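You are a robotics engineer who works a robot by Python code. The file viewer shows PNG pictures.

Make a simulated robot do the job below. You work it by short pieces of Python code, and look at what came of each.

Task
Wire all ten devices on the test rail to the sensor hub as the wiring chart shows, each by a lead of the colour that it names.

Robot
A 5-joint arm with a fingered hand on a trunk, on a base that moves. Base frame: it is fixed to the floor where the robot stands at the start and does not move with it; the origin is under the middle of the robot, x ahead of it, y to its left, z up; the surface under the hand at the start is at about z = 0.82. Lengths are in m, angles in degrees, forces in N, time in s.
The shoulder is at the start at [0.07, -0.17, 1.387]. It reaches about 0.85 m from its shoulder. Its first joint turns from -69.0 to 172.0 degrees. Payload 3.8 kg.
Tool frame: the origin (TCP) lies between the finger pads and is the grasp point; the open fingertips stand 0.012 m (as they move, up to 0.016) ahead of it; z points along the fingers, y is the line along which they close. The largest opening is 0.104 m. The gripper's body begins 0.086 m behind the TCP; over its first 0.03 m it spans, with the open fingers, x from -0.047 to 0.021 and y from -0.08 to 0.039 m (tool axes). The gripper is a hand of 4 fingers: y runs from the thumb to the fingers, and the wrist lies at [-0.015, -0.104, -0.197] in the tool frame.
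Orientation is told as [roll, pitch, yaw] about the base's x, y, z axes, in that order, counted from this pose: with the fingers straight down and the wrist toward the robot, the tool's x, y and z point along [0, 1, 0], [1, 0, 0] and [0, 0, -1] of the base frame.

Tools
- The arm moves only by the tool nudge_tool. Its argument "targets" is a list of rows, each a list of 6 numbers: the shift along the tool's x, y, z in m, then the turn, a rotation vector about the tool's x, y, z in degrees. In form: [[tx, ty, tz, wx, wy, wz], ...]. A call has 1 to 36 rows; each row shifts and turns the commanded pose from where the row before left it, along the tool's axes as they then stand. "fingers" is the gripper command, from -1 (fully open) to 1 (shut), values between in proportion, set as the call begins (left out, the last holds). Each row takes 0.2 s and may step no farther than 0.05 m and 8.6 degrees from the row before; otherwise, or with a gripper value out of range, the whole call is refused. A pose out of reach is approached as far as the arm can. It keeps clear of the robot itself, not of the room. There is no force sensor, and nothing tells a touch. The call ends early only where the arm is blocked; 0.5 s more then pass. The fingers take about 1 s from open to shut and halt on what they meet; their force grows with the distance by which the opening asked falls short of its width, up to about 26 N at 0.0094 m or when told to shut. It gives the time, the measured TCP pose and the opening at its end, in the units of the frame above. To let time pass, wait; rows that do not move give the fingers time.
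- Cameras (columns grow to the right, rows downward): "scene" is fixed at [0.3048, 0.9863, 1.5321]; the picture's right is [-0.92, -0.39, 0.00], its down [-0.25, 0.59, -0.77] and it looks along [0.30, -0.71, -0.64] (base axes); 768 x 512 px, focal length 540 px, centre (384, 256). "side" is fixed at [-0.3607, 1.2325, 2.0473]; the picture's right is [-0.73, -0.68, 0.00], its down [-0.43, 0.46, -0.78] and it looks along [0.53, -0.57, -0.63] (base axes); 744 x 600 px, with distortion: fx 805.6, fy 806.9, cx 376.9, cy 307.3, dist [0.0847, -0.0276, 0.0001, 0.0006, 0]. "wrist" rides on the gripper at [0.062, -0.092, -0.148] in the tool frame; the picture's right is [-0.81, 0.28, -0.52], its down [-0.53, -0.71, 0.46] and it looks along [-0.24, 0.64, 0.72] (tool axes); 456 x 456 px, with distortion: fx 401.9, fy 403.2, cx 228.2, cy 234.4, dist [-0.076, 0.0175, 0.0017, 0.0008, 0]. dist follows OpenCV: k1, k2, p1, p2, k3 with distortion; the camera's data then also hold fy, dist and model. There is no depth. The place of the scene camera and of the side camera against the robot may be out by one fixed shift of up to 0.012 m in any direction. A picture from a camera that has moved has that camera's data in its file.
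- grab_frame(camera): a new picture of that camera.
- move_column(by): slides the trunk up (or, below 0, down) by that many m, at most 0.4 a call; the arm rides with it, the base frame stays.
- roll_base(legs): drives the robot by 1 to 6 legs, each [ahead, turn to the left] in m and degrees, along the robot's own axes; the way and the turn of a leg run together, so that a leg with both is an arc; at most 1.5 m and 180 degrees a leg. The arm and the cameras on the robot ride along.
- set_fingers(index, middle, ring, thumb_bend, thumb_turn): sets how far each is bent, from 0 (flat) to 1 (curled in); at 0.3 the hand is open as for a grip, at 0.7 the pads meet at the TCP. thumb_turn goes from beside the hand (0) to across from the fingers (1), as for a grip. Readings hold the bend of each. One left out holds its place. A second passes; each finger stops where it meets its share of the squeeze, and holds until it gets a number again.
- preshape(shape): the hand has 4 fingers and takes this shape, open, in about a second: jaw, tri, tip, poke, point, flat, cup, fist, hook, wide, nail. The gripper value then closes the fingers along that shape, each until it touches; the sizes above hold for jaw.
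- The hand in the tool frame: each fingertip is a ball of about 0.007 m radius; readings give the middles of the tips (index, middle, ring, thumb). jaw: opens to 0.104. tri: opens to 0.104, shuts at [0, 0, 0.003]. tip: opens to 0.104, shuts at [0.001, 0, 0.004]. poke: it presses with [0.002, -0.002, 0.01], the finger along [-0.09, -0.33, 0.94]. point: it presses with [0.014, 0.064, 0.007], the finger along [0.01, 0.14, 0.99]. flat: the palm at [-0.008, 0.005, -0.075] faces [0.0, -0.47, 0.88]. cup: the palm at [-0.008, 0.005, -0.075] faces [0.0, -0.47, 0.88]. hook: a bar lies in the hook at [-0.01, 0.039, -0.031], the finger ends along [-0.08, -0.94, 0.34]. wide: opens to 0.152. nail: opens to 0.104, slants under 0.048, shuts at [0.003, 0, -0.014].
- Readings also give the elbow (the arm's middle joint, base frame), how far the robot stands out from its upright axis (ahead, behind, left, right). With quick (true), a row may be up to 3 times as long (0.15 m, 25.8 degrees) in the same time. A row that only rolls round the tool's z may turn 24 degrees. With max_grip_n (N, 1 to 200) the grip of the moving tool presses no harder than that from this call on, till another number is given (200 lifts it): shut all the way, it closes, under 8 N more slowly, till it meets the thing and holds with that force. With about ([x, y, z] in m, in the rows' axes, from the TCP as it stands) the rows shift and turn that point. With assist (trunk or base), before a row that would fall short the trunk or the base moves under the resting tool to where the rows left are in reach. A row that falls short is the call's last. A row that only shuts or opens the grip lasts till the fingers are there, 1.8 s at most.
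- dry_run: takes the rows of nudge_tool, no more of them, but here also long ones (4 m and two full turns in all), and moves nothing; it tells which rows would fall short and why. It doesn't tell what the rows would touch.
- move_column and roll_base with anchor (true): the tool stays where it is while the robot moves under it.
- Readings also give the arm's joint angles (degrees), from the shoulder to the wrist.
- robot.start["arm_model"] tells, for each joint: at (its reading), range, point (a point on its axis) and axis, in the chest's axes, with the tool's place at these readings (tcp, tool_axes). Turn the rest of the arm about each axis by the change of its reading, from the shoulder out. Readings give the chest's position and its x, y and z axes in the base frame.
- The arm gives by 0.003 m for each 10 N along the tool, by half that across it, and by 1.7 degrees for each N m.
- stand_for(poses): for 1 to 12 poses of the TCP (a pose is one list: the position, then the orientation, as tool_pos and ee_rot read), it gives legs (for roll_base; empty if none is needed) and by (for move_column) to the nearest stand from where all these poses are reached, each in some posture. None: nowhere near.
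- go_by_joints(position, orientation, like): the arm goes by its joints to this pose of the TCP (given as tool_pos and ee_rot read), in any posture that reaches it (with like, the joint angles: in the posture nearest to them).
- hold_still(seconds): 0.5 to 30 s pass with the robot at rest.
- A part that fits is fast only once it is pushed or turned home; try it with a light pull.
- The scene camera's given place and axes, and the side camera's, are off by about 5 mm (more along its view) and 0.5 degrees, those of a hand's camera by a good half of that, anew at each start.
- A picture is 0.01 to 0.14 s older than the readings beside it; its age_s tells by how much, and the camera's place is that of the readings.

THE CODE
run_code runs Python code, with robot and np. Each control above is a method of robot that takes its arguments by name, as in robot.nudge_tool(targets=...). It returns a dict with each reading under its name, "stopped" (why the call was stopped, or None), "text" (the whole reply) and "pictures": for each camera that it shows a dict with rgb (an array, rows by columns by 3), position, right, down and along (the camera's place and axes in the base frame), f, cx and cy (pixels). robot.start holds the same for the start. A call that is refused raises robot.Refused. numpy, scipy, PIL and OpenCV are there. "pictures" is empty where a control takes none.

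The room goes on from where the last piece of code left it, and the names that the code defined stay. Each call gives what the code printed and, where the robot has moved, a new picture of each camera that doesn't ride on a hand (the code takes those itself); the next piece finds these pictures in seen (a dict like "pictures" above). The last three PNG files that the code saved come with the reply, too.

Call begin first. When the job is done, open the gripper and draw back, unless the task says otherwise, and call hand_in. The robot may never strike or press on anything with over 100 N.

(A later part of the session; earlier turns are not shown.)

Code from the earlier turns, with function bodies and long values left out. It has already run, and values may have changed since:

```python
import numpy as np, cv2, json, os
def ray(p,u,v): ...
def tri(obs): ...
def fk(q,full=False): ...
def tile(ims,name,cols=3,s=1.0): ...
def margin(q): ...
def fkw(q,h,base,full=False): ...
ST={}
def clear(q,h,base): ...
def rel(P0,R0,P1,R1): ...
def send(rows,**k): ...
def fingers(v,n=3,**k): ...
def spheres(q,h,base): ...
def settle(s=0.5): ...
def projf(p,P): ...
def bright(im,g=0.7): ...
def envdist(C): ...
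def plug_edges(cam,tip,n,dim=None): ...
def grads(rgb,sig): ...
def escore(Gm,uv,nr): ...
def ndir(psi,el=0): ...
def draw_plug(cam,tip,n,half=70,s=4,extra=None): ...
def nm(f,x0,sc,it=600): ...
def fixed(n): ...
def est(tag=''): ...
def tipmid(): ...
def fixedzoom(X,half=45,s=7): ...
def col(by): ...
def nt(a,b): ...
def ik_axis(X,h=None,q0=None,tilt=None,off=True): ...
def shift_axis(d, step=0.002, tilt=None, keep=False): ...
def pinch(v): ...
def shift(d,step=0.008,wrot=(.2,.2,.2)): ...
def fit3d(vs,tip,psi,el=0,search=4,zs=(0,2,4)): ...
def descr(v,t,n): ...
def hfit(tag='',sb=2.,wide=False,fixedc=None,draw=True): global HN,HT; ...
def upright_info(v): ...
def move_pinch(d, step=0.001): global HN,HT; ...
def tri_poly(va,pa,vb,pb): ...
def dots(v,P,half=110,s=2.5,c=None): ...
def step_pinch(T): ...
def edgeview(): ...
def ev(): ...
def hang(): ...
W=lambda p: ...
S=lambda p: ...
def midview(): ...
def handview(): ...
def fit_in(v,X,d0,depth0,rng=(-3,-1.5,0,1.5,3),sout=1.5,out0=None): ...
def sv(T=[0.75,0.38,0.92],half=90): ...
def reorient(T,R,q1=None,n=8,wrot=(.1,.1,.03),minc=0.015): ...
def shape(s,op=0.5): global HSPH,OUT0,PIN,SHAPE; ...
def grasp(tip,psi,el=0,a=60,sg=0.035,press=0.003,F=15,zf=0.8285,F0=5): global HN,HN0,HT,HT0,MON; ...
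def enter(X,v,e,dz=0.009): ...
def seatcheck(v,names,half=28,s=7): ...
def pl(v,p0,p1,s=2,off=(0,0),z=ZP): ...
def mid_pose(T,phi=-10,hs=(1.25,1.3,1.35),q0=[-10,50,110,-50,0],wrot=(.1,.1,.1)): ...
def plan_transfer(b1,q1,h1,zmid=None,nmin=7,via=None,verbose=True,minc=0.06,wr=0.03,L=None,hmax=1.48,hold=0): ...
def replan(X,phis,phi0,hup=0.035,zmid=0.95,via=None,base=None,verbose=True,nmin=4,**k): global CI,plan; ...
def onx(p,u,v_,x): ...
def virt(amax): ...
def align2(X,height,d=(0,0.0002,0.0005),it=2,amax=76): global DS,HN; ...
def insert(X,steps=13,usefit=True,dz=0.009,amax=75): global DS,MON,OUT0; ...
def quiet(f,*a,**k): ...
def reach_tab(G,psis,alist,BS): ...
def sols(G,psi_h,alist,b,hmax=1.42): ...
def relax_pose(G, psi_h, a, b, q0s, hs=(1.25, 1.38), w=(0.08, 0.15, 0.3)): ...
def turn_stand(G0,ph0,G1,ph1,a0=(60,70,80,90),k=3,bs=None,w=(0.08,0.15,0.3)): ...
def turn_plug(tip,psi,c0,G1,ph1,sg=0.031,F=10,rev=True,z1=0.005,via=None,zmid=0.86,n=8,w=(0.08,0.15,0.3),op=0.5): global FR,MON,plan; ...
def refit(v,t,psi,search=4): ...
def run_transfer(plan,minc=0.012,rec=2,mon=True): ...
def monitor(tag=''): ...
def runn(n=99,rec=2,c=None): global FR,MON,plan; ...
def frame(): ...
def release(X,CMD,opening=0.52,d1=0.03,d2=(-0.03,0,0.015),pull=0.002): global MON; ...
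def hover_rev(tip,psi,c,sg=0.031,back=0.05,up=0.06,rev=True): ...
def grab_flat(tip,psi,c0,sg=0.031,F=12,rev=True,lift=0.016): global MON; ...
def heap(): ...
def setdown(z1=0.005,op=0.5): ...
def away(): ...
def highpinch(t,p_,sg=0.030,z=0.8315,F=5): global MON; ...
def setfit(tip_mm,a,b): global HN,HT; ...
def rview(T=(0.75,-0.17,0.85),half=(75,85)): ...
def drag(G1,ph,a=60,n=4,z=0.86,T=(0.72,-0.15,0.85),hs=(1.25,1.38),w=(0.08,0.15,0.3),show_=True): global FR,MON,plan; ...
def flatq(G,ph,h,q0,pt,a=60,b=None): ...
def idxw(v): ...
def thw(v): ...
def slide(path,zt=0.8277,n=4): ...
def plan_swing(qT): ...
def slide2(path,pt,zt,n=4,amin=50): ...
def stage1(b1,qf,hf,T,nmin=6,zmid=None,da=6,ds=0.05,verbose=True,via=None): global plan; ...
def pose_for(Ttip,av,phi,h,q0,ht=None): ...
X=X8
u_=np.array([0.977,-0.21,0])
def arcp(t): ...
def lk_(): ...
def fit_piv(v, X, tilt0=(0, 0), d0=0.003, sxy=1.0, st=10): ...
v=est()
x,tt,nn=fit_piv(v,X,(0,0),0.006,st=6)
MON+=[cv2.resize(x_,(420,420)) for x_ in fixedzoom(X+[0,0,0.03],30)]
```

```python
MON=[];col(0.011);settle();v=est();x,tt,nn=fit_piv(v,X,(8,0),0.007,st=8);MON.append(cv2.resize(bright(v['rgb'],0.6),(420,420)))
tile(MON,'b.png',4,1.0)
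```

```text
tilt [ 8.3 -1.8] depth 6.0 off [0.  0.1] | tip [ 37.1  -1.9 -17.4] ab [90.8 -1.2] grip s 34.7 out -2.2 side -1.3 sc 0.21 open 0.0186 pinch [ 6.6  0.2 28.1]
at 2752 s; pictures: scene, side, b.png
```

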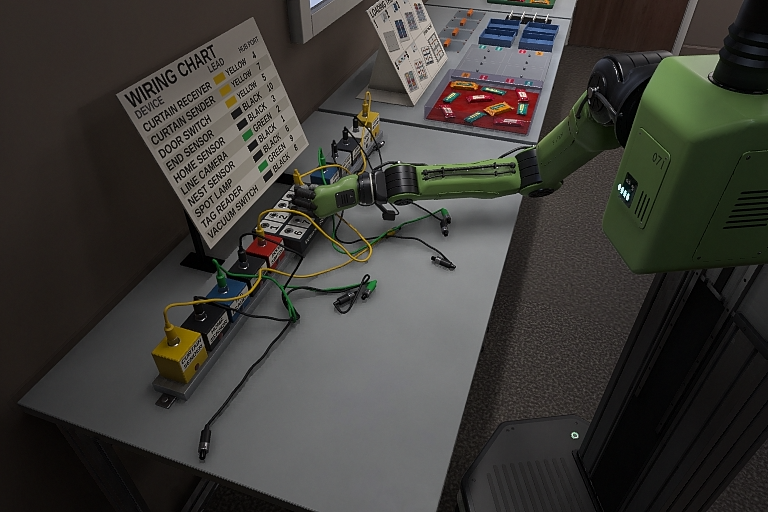

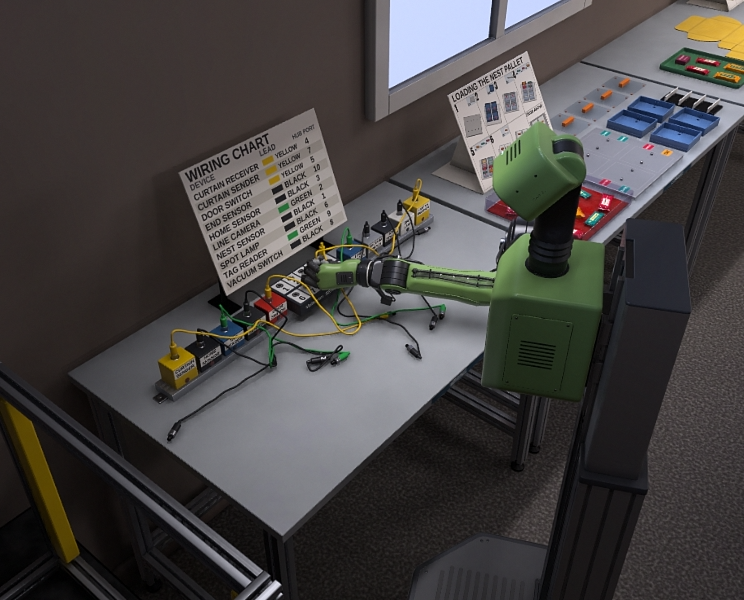

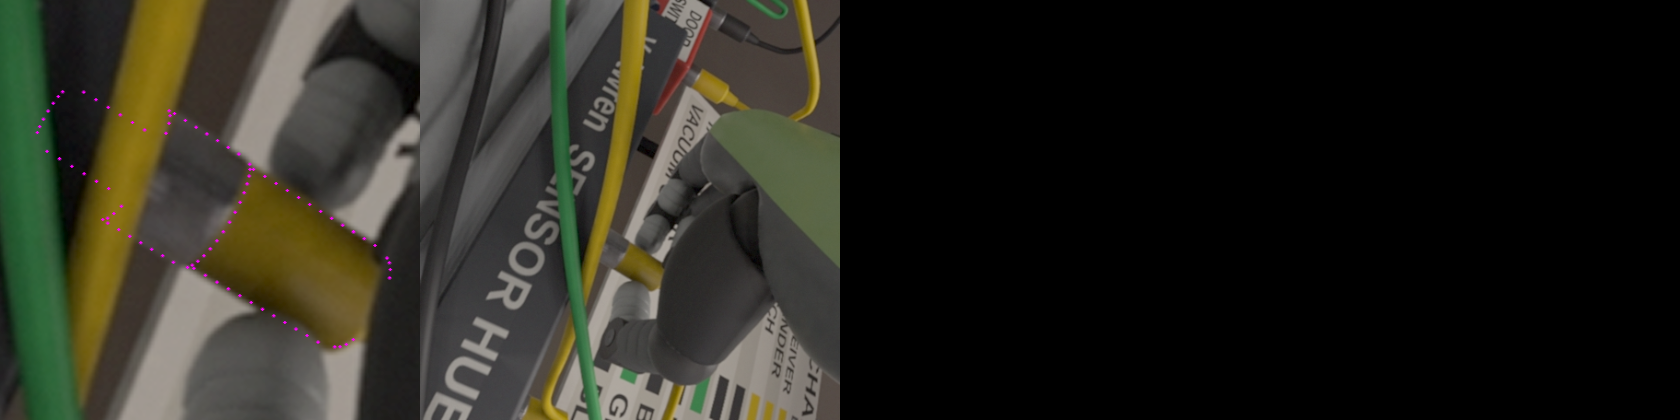

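```python
tw,nw=v['Pm']+v['Rm']@tt,v['Rm']@nn;print(tw-X,nw)
m_=tipmid();HN=nt(66,0);HT=m_+0.033*HN
q1=ik_axis(tw,tilt=nw);P1,R1=fkw(q1,ST['h'],ST['base']);print(np.round(q1,1),margin(q1),np.degrees(np.arctan2(R1[1,2],R1[0,2])),clear(q1,ST['h'],ST['base']),ST['h'])
# path about the pinch
q=ST['q'].copy();p0,R0=fkw(q,ST['h'],ST['base']);G0=p0+R0@m_;G1=P1+R1@m_;print(G1-G0)
n0=R0@HN;keep=HT;HT=m_;rows=[]
for i in range(1,11):
    d=n0+(nw-n0)*i/10;d/=np.linalg.norm(d);qn=ik_axis(G0+(G1-G0)*i/10,q0=q,tilt=d,off=False);rows.append(rel(*fk(q),*fk(qn)));q=qn
HT=keep;print(np.round(q,1))
MON=[];r=send(rows);settle();v=est();x,tt,nn=fit_piv(v,X,(8,-2),0.006,st=6);MON.append(cv2.resize(bright(v['rgb'],0.6),(420,420)));tile(MON,'b.png',4,1.0)
```

```text
[-0.0008  0.0003 -0.0059] [-0.1451  0.031  -0.9889]
[ 10.7  30.8 103.6 -57.9 -37.7] 40.38859580720964 -36.24794662621313 0.003920433520342776 1.214
[-0.0026 -0.0009 -0.0014]
[ 10.7  30.8 103.6 -57.9 -37.8]
tilt [13.6 -5.1] depth 6.1 off [-0.2 -0.1] | tip [34.5 -0.3 -1.7] ab [72.2 -0.6] grip s 34.3 out 2.1 side 0.2 sc 0.21 open 0.0184 pinch [ 4.6 -1.6 27.8]
at 2755 s; pictures: scene, side, b.png
```

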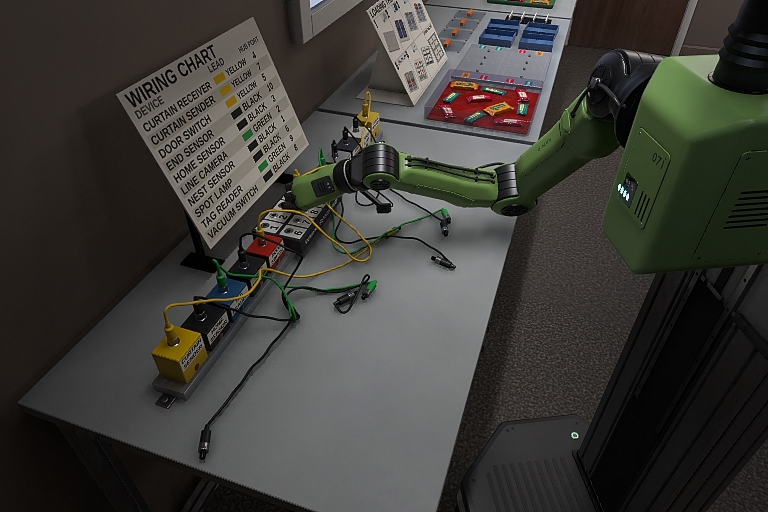

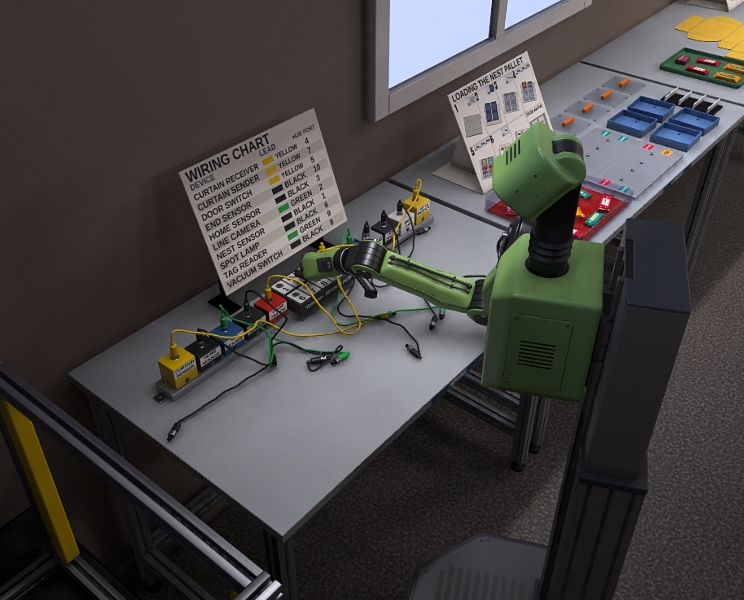

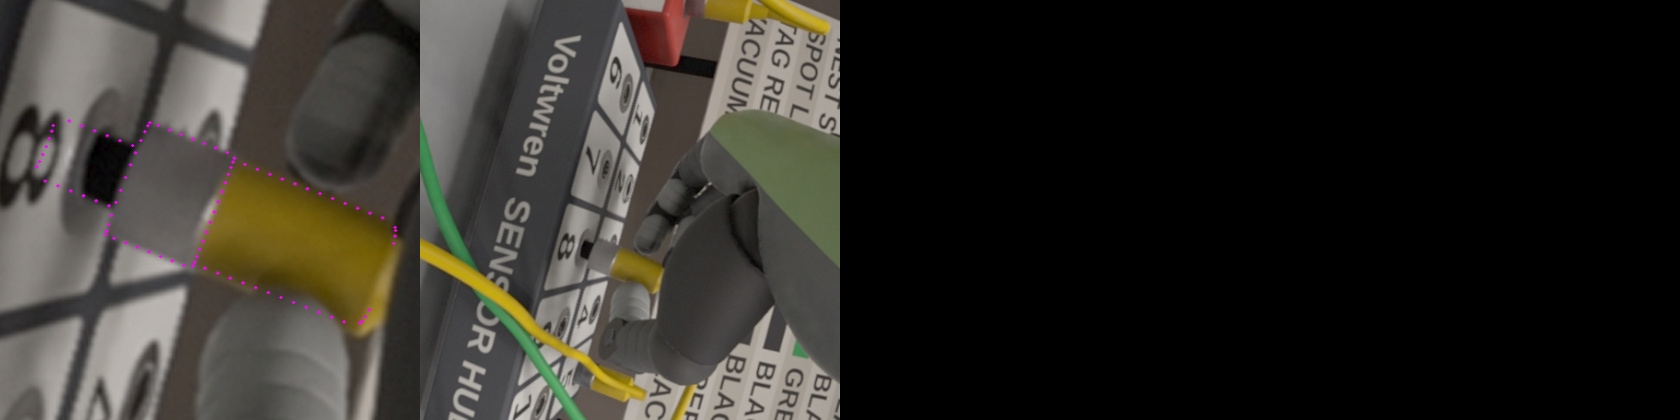

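```python
print(ST['r']['elbow']);C_,rr_=spheres(ST['q'],ST['h'],ST['base']);print(np.round(envdist(C_)-rr_,3))
MON=[];o_=np.cross(nn,[0,1,0]);o_/=np.linalg.norm(o_)
move_pinch(v['Rm']@(0.0026*o_+0.001*nn));settle();v=est();x,tt,nn=fit_piv(v,X,(13,-5),0.006,st=6)
fingers(1.0,7,max_grip_n=5);settle();v=est();x,tt,nn=fit_piv(v,X,(13,-5),0.006,st=6)
tile(MON,'b.png',4,1.0)
```

```text
[0.4232, 0.0253, 0.9344]
[0.01  0.012 0.019 0.034 0.024 0.042 0.043 0.089 0.076 0.148 0.005 0.007 0.044 0.07  0.096 0.127 0.218 0.128]
tilt [14.8 -5.8] depth 7.1 off [-0.5  0.7] | tip [33.7  0.1 -3.4] ab [73.6 -0.6] grip s 32.5 out 2.5 side 0.3 sc 0.20 open 0.0184 pinch [ 3.9 -0.6 25.1]
tilt [11.6 -4.6] depth 6.4 off [-1.6  0.6] | tip [33.2 -0.  -4.2] ab [70.2  0.2] grip s 31.5 out -0.3 side 1.5 sc 0.19 open 0.0094 pinch [ 2.9 -2.7 24.5]
at 2759 s; pictures: scene, side, b.png
```

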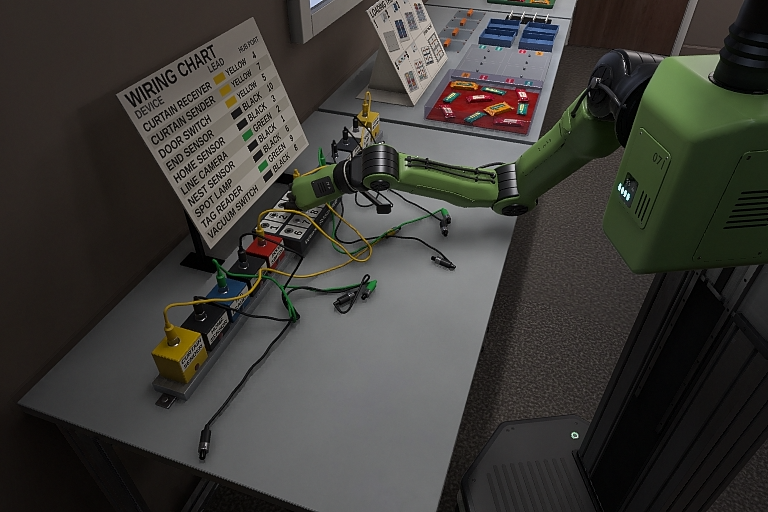

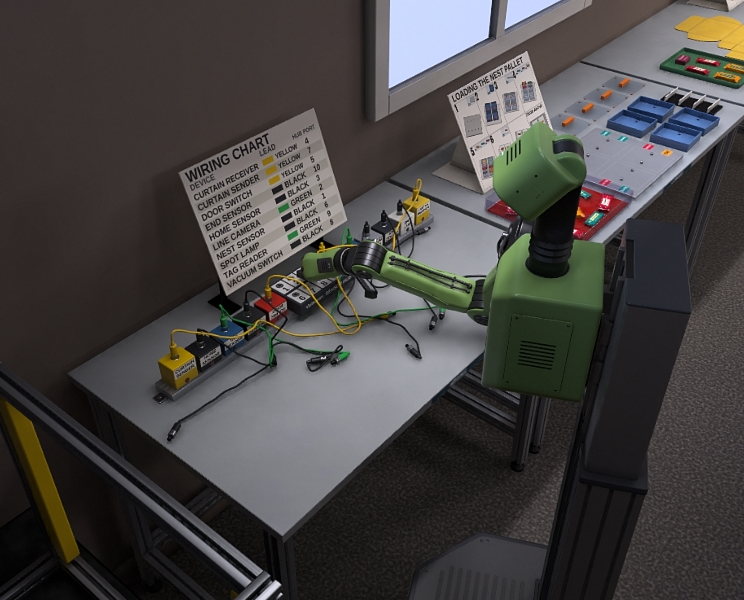

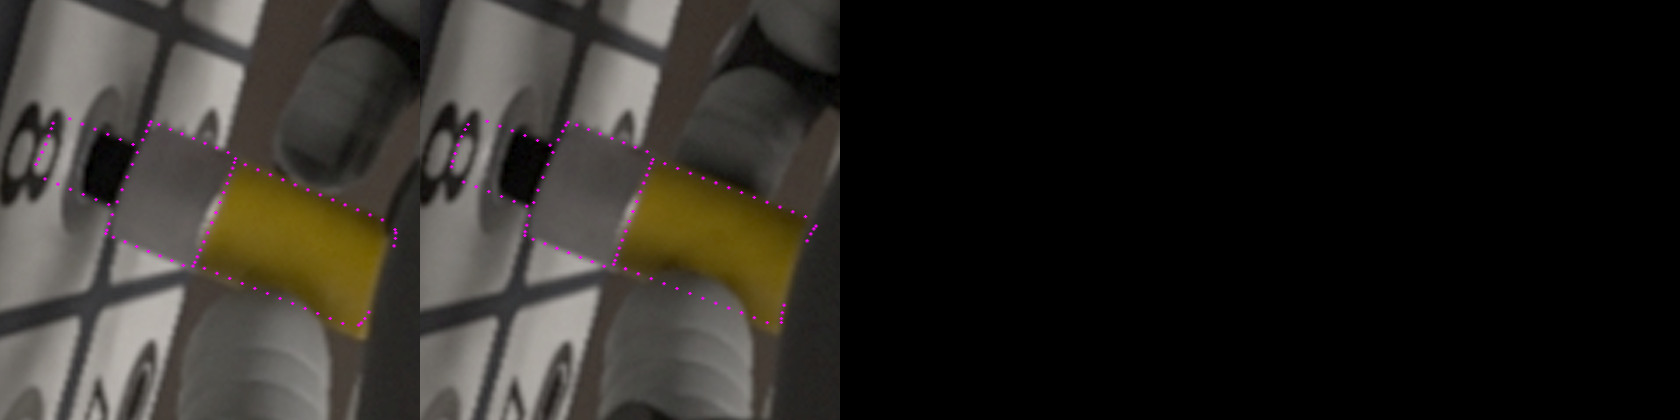

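```python
MON=[];HT,HN=tt.copy(),nn.copy();HT0,HN0=HT.copy(),HN.copy()
fingers(1.0,3,max_grip_n=16);settle();v=hfit('firm',sb=3)
nw=v['Rm']@HN;shift_axis(-0.009*nw,0.001);settle();v=hfit('out',sb=3);col(0.02);settle();v=hfit('up',sb=3);upright_info(v);tile(MON,'b.png',4,1.0)
```

```text
firm open 0.0086 tip [34.3 -0.8 -7.5] ab [74.1 -0.3] grip s 32.1 out -1.8 side 0.5 s 0.219
out open 0.0001 tip [ 31.8  -2.1 -10.8] ab [77.3  0.4] grip s 28.0 out -1.3 side 0.8 s 0.154
up open 0.0001 tip [ 33.8  -3.1 -10.6] ab [77.6 -1.2] grip s 29.7 out -2.6 side 0.2 s 0.123
   tip-X [-3.7  0.4 25.4] n [-0.31  0.13 -0.94] tilt 19.9 phi -37
at 2765 s; pictures: scene, side, b.png
```

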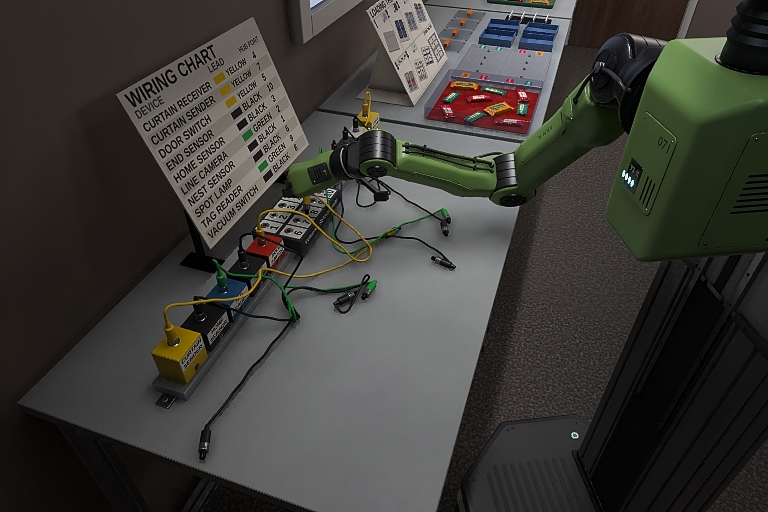

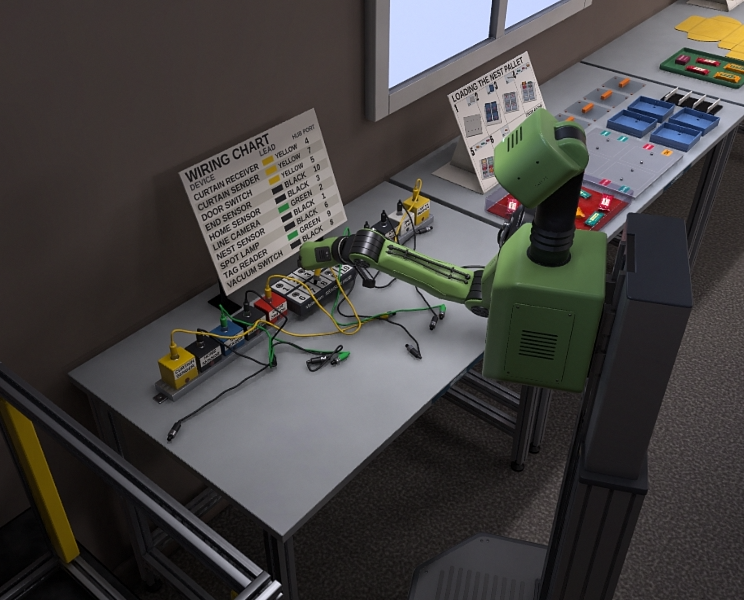

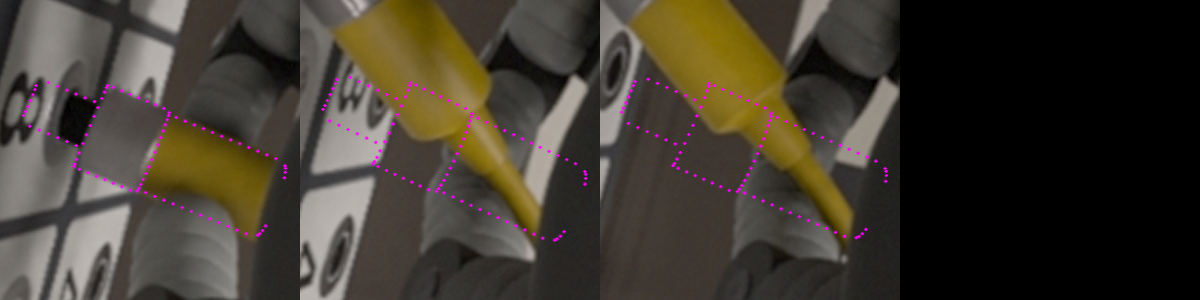

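```python
v=est();tile([cv2.resize(bright(v['rgb'],0.55),(600,600),interpolation=cv2.INTER_CUBIC)]+[cv2.resize(x_,(600,600),interpolation=cv2.INTER_CUBIC) for x_ in fixedzoom(X+[-0.02,-0.02,0.03],55)],'b.png',3,0.9)
```

```text
at 2765 s; pictures: b.png
```

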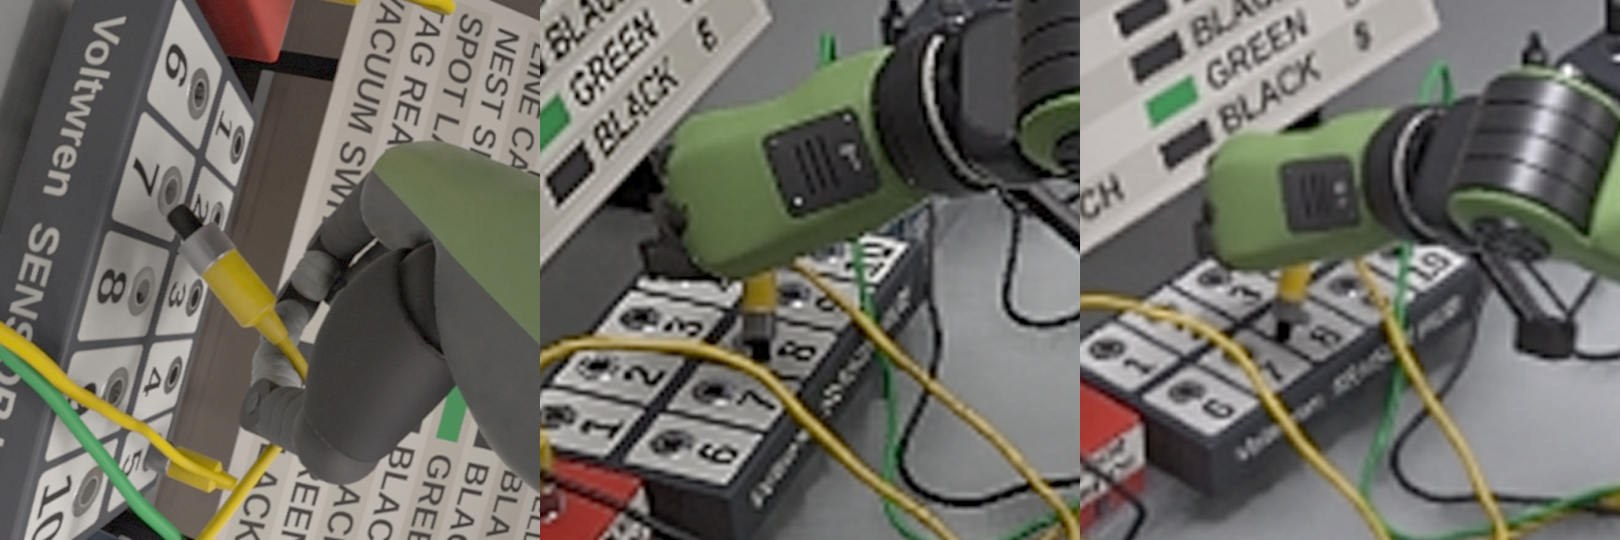

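```python
cs,cd=fixed('scene'),fixed('side');Cc=X+[-0.02,-0.02,0.03]
us=projf(cs,Cc)[0]+[-10.8,17.9];ud=projf(cd,Cc)[0]+[-13.6,13.9]
print(us,ud)
```

```text
[305.6653 212.9745] [314.9998 283.1361]
at 2765 s; pictures: none, as the robot has not moved
```

```python
T_,e_=tri([(v,149,179),(cs,*us),(cd,*ud)]);print(T_,e_)
o,d=ray(v,218,262);ss=np.arange(0.05,0.25,0.0005);PP=o+ss[:,None]*d;dd=np.abs(np.linalg.norm(PP-T_,axis=1)-0.044)
idx=[i for i in range(1,len(ss)-1) if dd[i]<dd[i-1] and dd[i]<=dd[i+1]];print([(np.round(PP[i],3),round(dd[i],4)) for i in idx])
ims=[]
for i in idx:
    n=T_-PP[i];n/=np.linalg.norm(n);t,p_,e=fit3d([v,cs,cd],T_,np.degrees(np.arctan2(n[1],n[0])),np.degrees(np.arcsin(n[2]))*np.sign(ndir(0,10)[2]),search=2,zs=(-2,0,2));print(ndir(p_,e))
    ims+=[draw_plug(v,t,ndir(p_,e),80,2.5),draw_plug(cs,t,ndir(p_,e),25,8),draw_plug(cd,t,ndir(p_,e),25,8)]
tile(ims,'b.png',3);print('pinch',pinch(v),np.round(v['Rm'],2))
```

```text
[0.8008 0.2088 0.8885] [0.0007279529131502517, 0.0012927771545395194, 0.0010161404880902115]
[(array([0.791, 0.186, 0.925]), np.float64(0.0001)), (array([0.827, 0.187, 0.917]), np.float64(0.0))]
plug3d [0.8008 0.2102 0.8868] psi 109.3 el -52.8 s 0.235
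[-0.1998  0.5708 -0.7964]
plug3d [0.7984 0.2104 0.8872] psi 120.7 el -48.7 s 0.229
[-0.3373  0.5674 -0.7512]
pinch [0.8288 0.1763 0.9262] [[-0.46  0.57  0.68]
 [ 0.26  0.82 -0.51]
 [-0.85 -0.06 -0.53]]
at 2765 s; pictures: b.png
```

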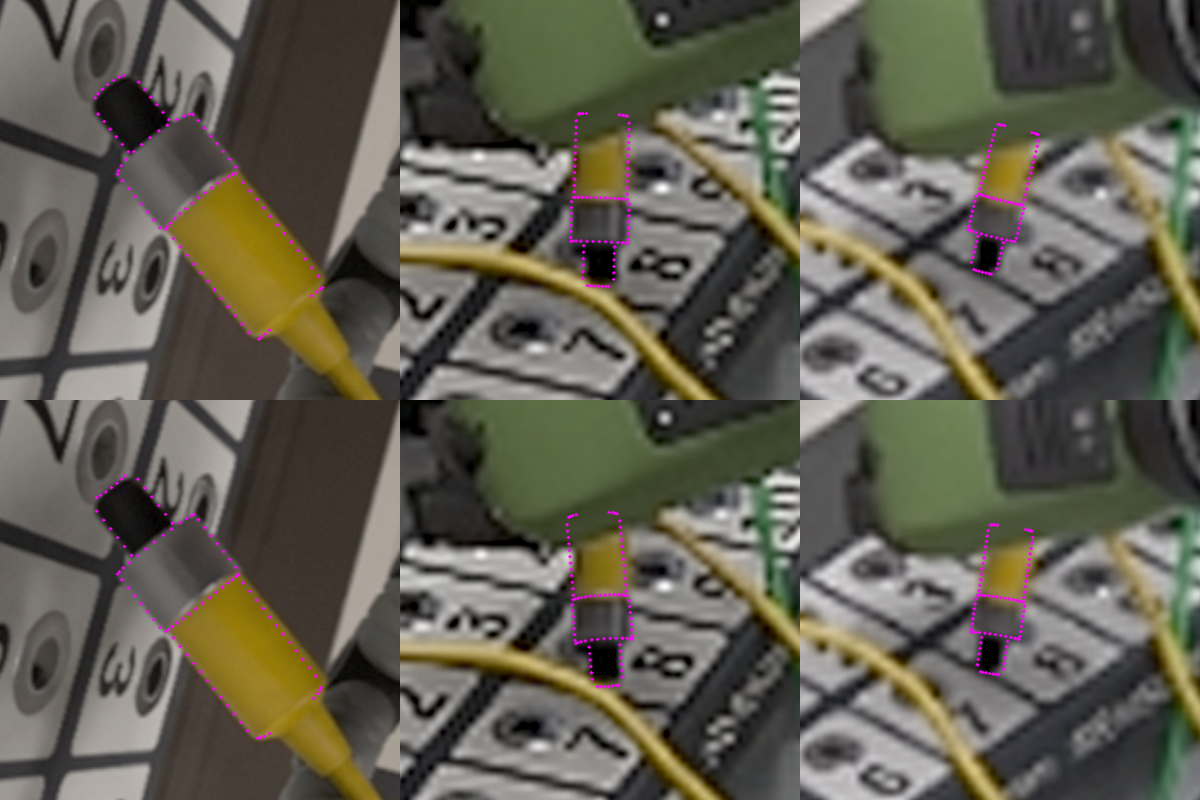

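```python
HP=[np.array([0.8008,0.2102,0.8868]),109.3,-52.8];HPm=v['Pm'].copy()
def hfit3(carry=True,search=2):
    global HP,HPm
    v=est();cs,cd=fixed('scene'),fixed('side');t0=HP[0]+((v['Pm']-HPm) if carry else 0);HPm=v['Pm'].copy()
    HP=list(fit3d([v,v,cs,cd],t0,HP[1],HP[2],search=search,zs=(-2,0,2)));n=ndir(*HP[1:]);print('   tip-X',np.round((HP[0]-X)*1000,1),'n',np.round(n,2),'pinch-X',np.round((pinch(v)-X)*1000,1))
    MON.extend([draw_plug(v,HP[0],n,80,2.0),draw_plug(cd,HP[0],n,25,6.4)]);return v
MON=[];d=X-HP[0];shift([d[0],d[1],-0.004],0.004);settle();v=hfit3();tile(MON,'b.png',4)
```

```text
plug3d [0.8209 0.1814 0.8828] psi 105.2 el -54.7 s 0.207
   tip-X [-0.3  0.1  9. ] n [-0.15  0.56 -0.82] pinch-X [ 28.9 -33.6  48.2]
at 2768 s; pictures: scene, side, b.png
```

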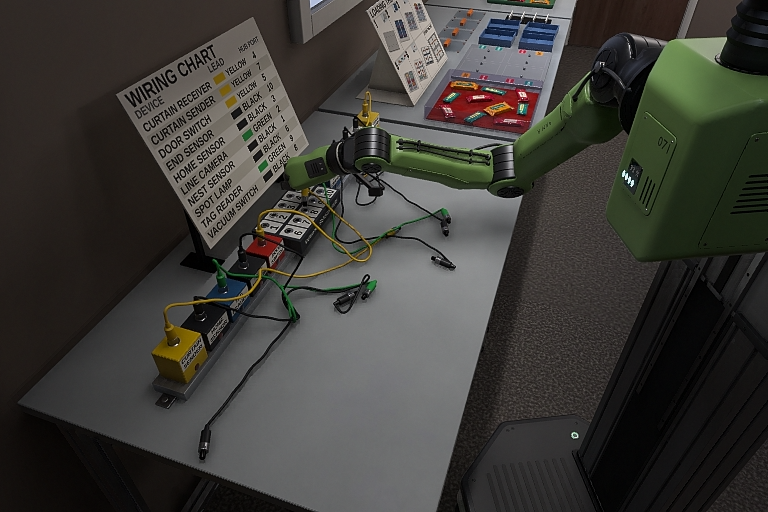

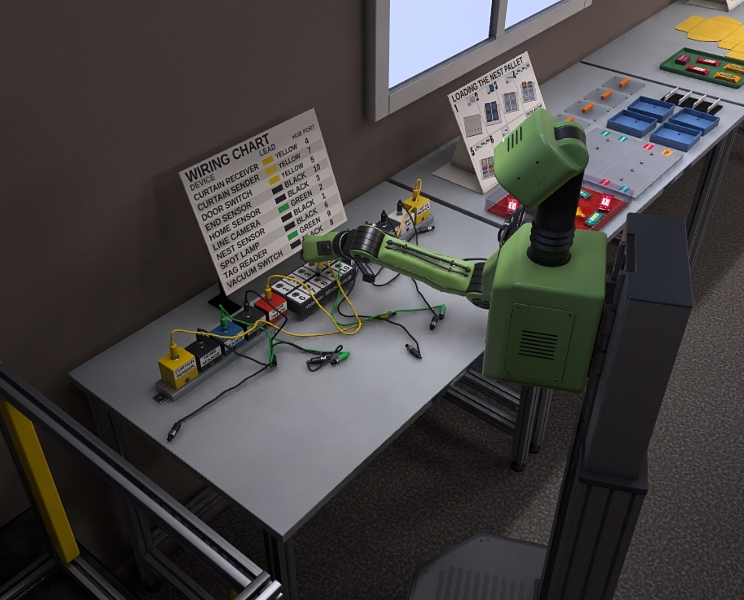

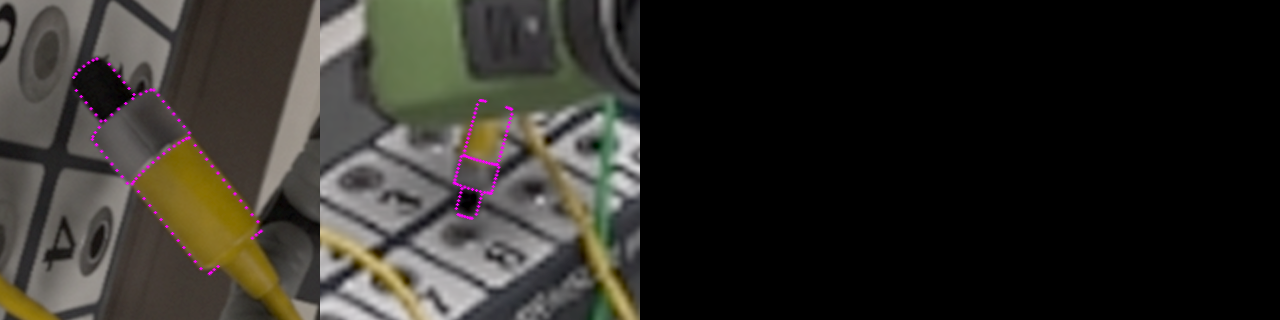

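```python
MON=[];col(-0.0115);settle();v=hfit3()
for k in range(2):
    shift([-0.002,0.008,0.001],0.002);settle();HP[2]-=4;v=hfit3(carry=False)
tile(MON,'b.png',6,0.85)
```

```text
plug3d [0.8062 0.176  0.8759] psi 119.2 el -53.0 s 0.195
   tip-X [-15.1  -5.3   2.1] n [-0.29  0.52 -0.8 ] pinch-X [ 28.4 -34.7  36.9]
plug3d [0.805  0.1813 0.876 ] psi 122.3 el -55.1 s 0.192
   tip-X [-16.3  -0.    2.2] n [-0.31  0.48 -0.82] pinch-X [ 28.  -26.4  38.1]
plug3d [0.8065 0.1873 0.8761] psi 107.5 el -60.1 s 0.200
   tip-X [-14.8   5.9   2.3] n [-0.15  0.48 -0.87] pinch-X [ 24.5 -19.8  39. ]
at 2773 s; pictures: scene, side, b.png
```

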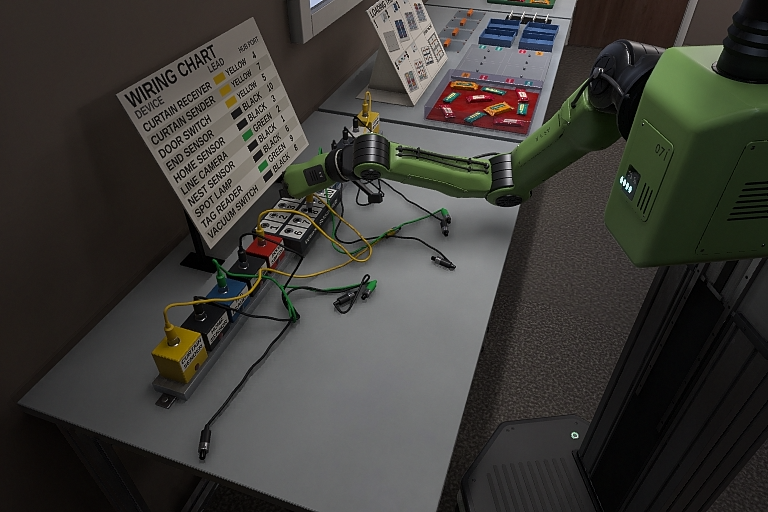

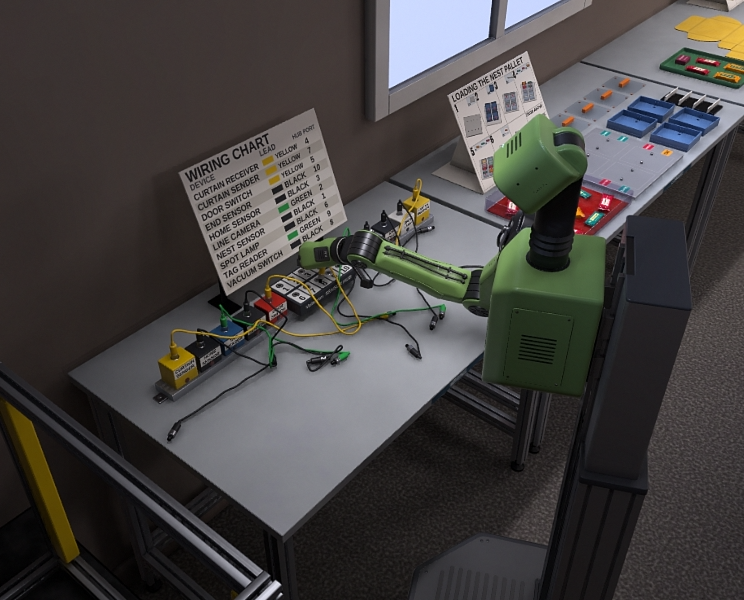

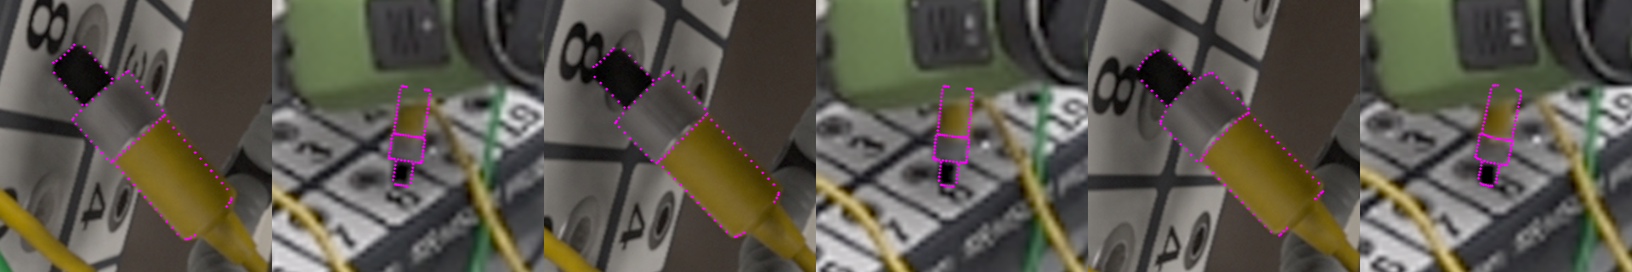

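```python
MON=[];col(0.005);settle();v=hfit3(search=4)
for k in range(2):
    d=X+[0,-0.001,0.005]-HP[0];shift(d,0.003);settle();v=hfit3(search=4)
tile(MON,'b.png',6,0.85)
```

```text
plug3d [0.8092 0.1875 0.881 ] psi 104.3 el -60.0 s 0.203
   tip-X [-12.1   6.2   7.2] n [-0.12  0.48 -0.87] pinch-X [ 25.  -20.2  44.3]
plug3d [0.8175 0.1805 0.8779] psi 110.9 el -59.7 s 0.195
   tip-X [-3.8 -0.8  4.1] n [-0.18  0.47 -0.86] pinch-X [ 36.8 -26.7  41. ]
plug3d [0.8201 0.181  0.8791] psi 110.0 el -59.9 s 0.191
   tip-X [-1.2 -0.3  5.3] n [-0.17  0.47 -0.87] pinch-X [ 39.8 -26.3  41.9]
at 2777 s; pictures: scene, side, b.png
```

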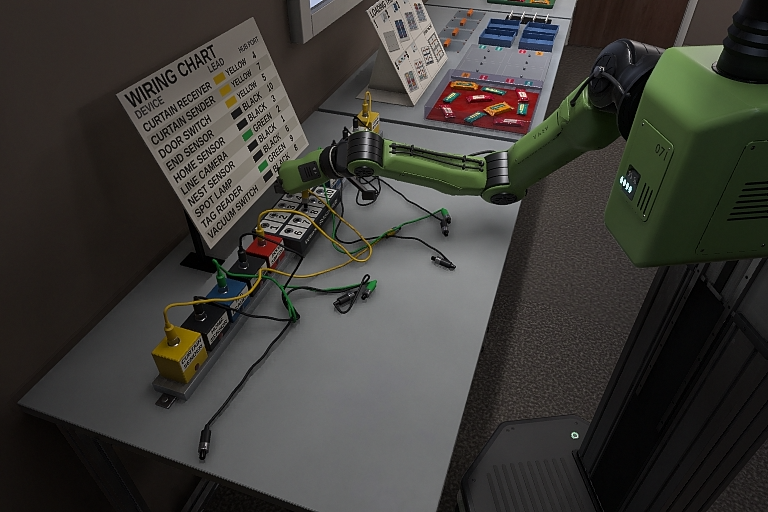

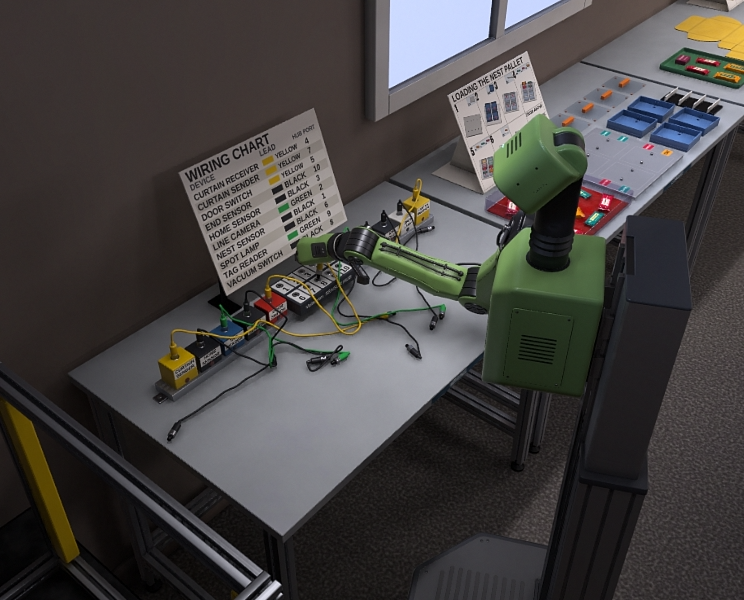

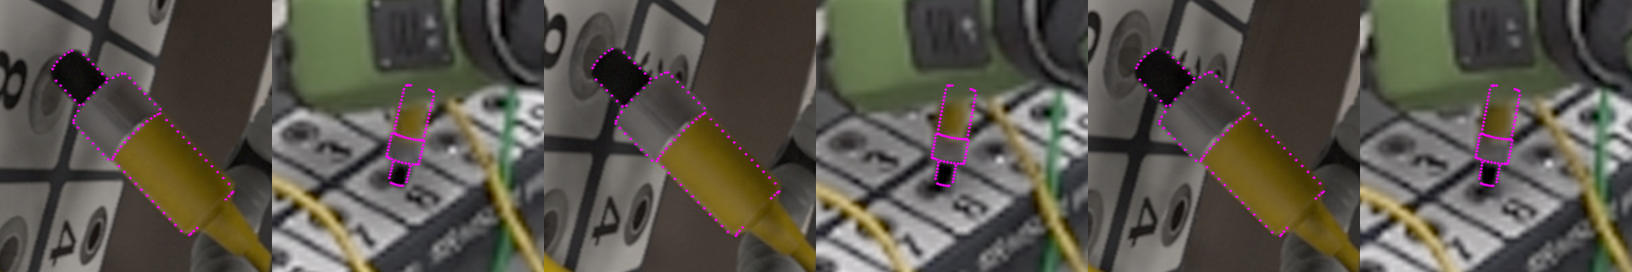

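```python
MON=[];shift([0.001,0.0,-0.004],0.001);settle();v=hfit3()
d=X-HP[0];shift([d[0],d[1],-0.0035],0.001);settle();v=hfit3()
if np.linalg.norm((X-HP[0])[:2])<0.003:
    shift([-0.002,0.007,0.0],0.001);settle();HP[2]-=4;v=hfit3(carry=False)
tile(MON,'b.png',6,0.85)
```

```text
plug3d [0.823  0.1807 0.8745] psi 111.0 el -59.3 s 0.193
   tip-X [ 1.7 -0.7  0.7] n [-0.18  0.48 -0.86] pinch-X [ 41.2 -26.9  38. ]
plug3d [0.8217 0.1819 0.8735] psi 103.8 el -62.1 s 0.194
   tip-X [ 0.4  0.6 -0.3] n [-0.11  0.45 -0.88] pinch-X [ 40.  -25.3  34.7]
plug3d [0.8216 0.1809 0.8729] psi 101.6 el -70.8 s 0.185
   tip-X [ 0.4 -0.4 -0.9] n [-0.07  0.32 -0.94] pinch-X [ 38.1 -18.8  34.5]
at 2784 s; pictures: scene, side, b.png
```

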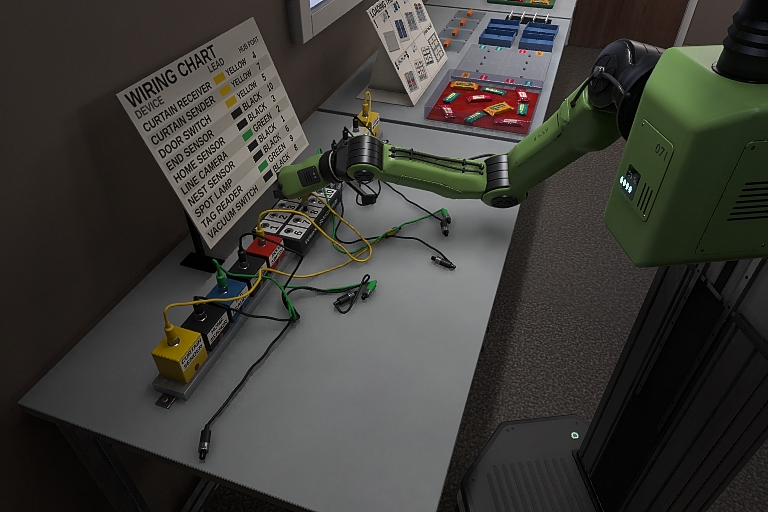

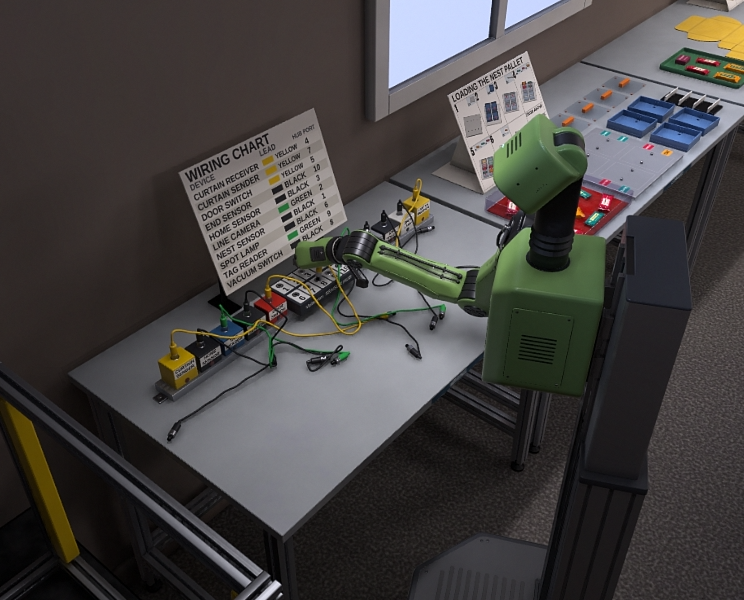

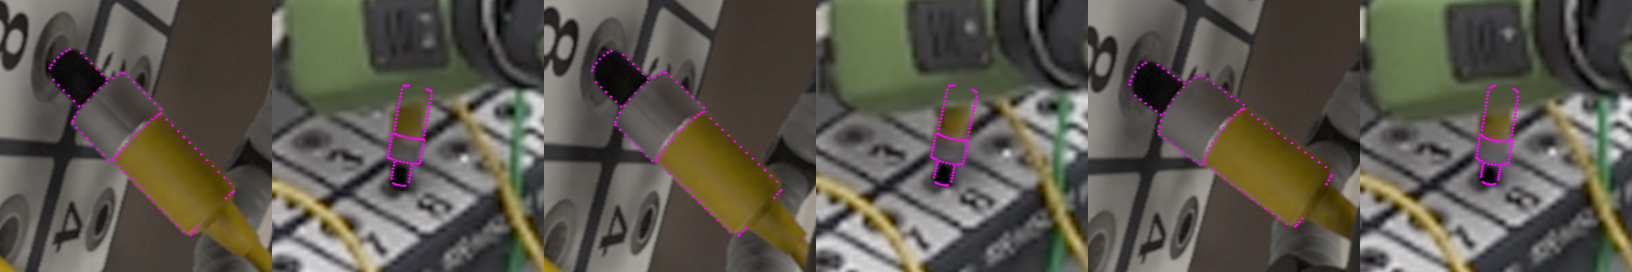

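```python
MON=[];x=np.array([4,-19,1.,0,0])
for k in range(4):
    lat=-0.7*np.r_[np.tan(np.radians(x[:2]))*0.05,0];nl=np.linalg.norm(lat)
    if nl>0.006: lat*=0.006/nl
    shift(lat+[0,0,-0.0015],0.001);settle();v=est();x,tt,nn=fit_piv(v,X,(x[0]*0.6,x[1]*0.6),x[2]/1000+0.001,st=10)
    if x[2]>5.5: break
tile(MON,'b.png',4,1.0)
```

```text
tilt [27.4 -3.5] depth 4.9 off [ 0.4 -0.2] | tip [ 57.  -12.2 -28. ] ab [83.  -9.7] grip s 51.6 out -19.9 side -0.9 sc 0.13 open 0.0001 pinch [ 36.7 -12.9  33. ]
tilt [24. -8.] depth 4.4 off [-0.3  2.1] | tip [ 54.   -6.6 -26.6] ab [82.4 -4.3] grip s 47.9 out -18.6 side -0.5 sc 0.14 open 0.0001 pinch [ 31.1 -13.3  31.8]
tilt [18.6 -3.3] depth 6.5 off [-0.4  0.6] | tip [ 51.   -6.4 -20.8] ab [75.4 -4.7] grip s 43.8 out -17.9 side -0.2 sc 0.14 open 0.0001 pinch [ 25.3 -11.4  30. ]
at 2791 s; pictures: scene, side, b.png
```

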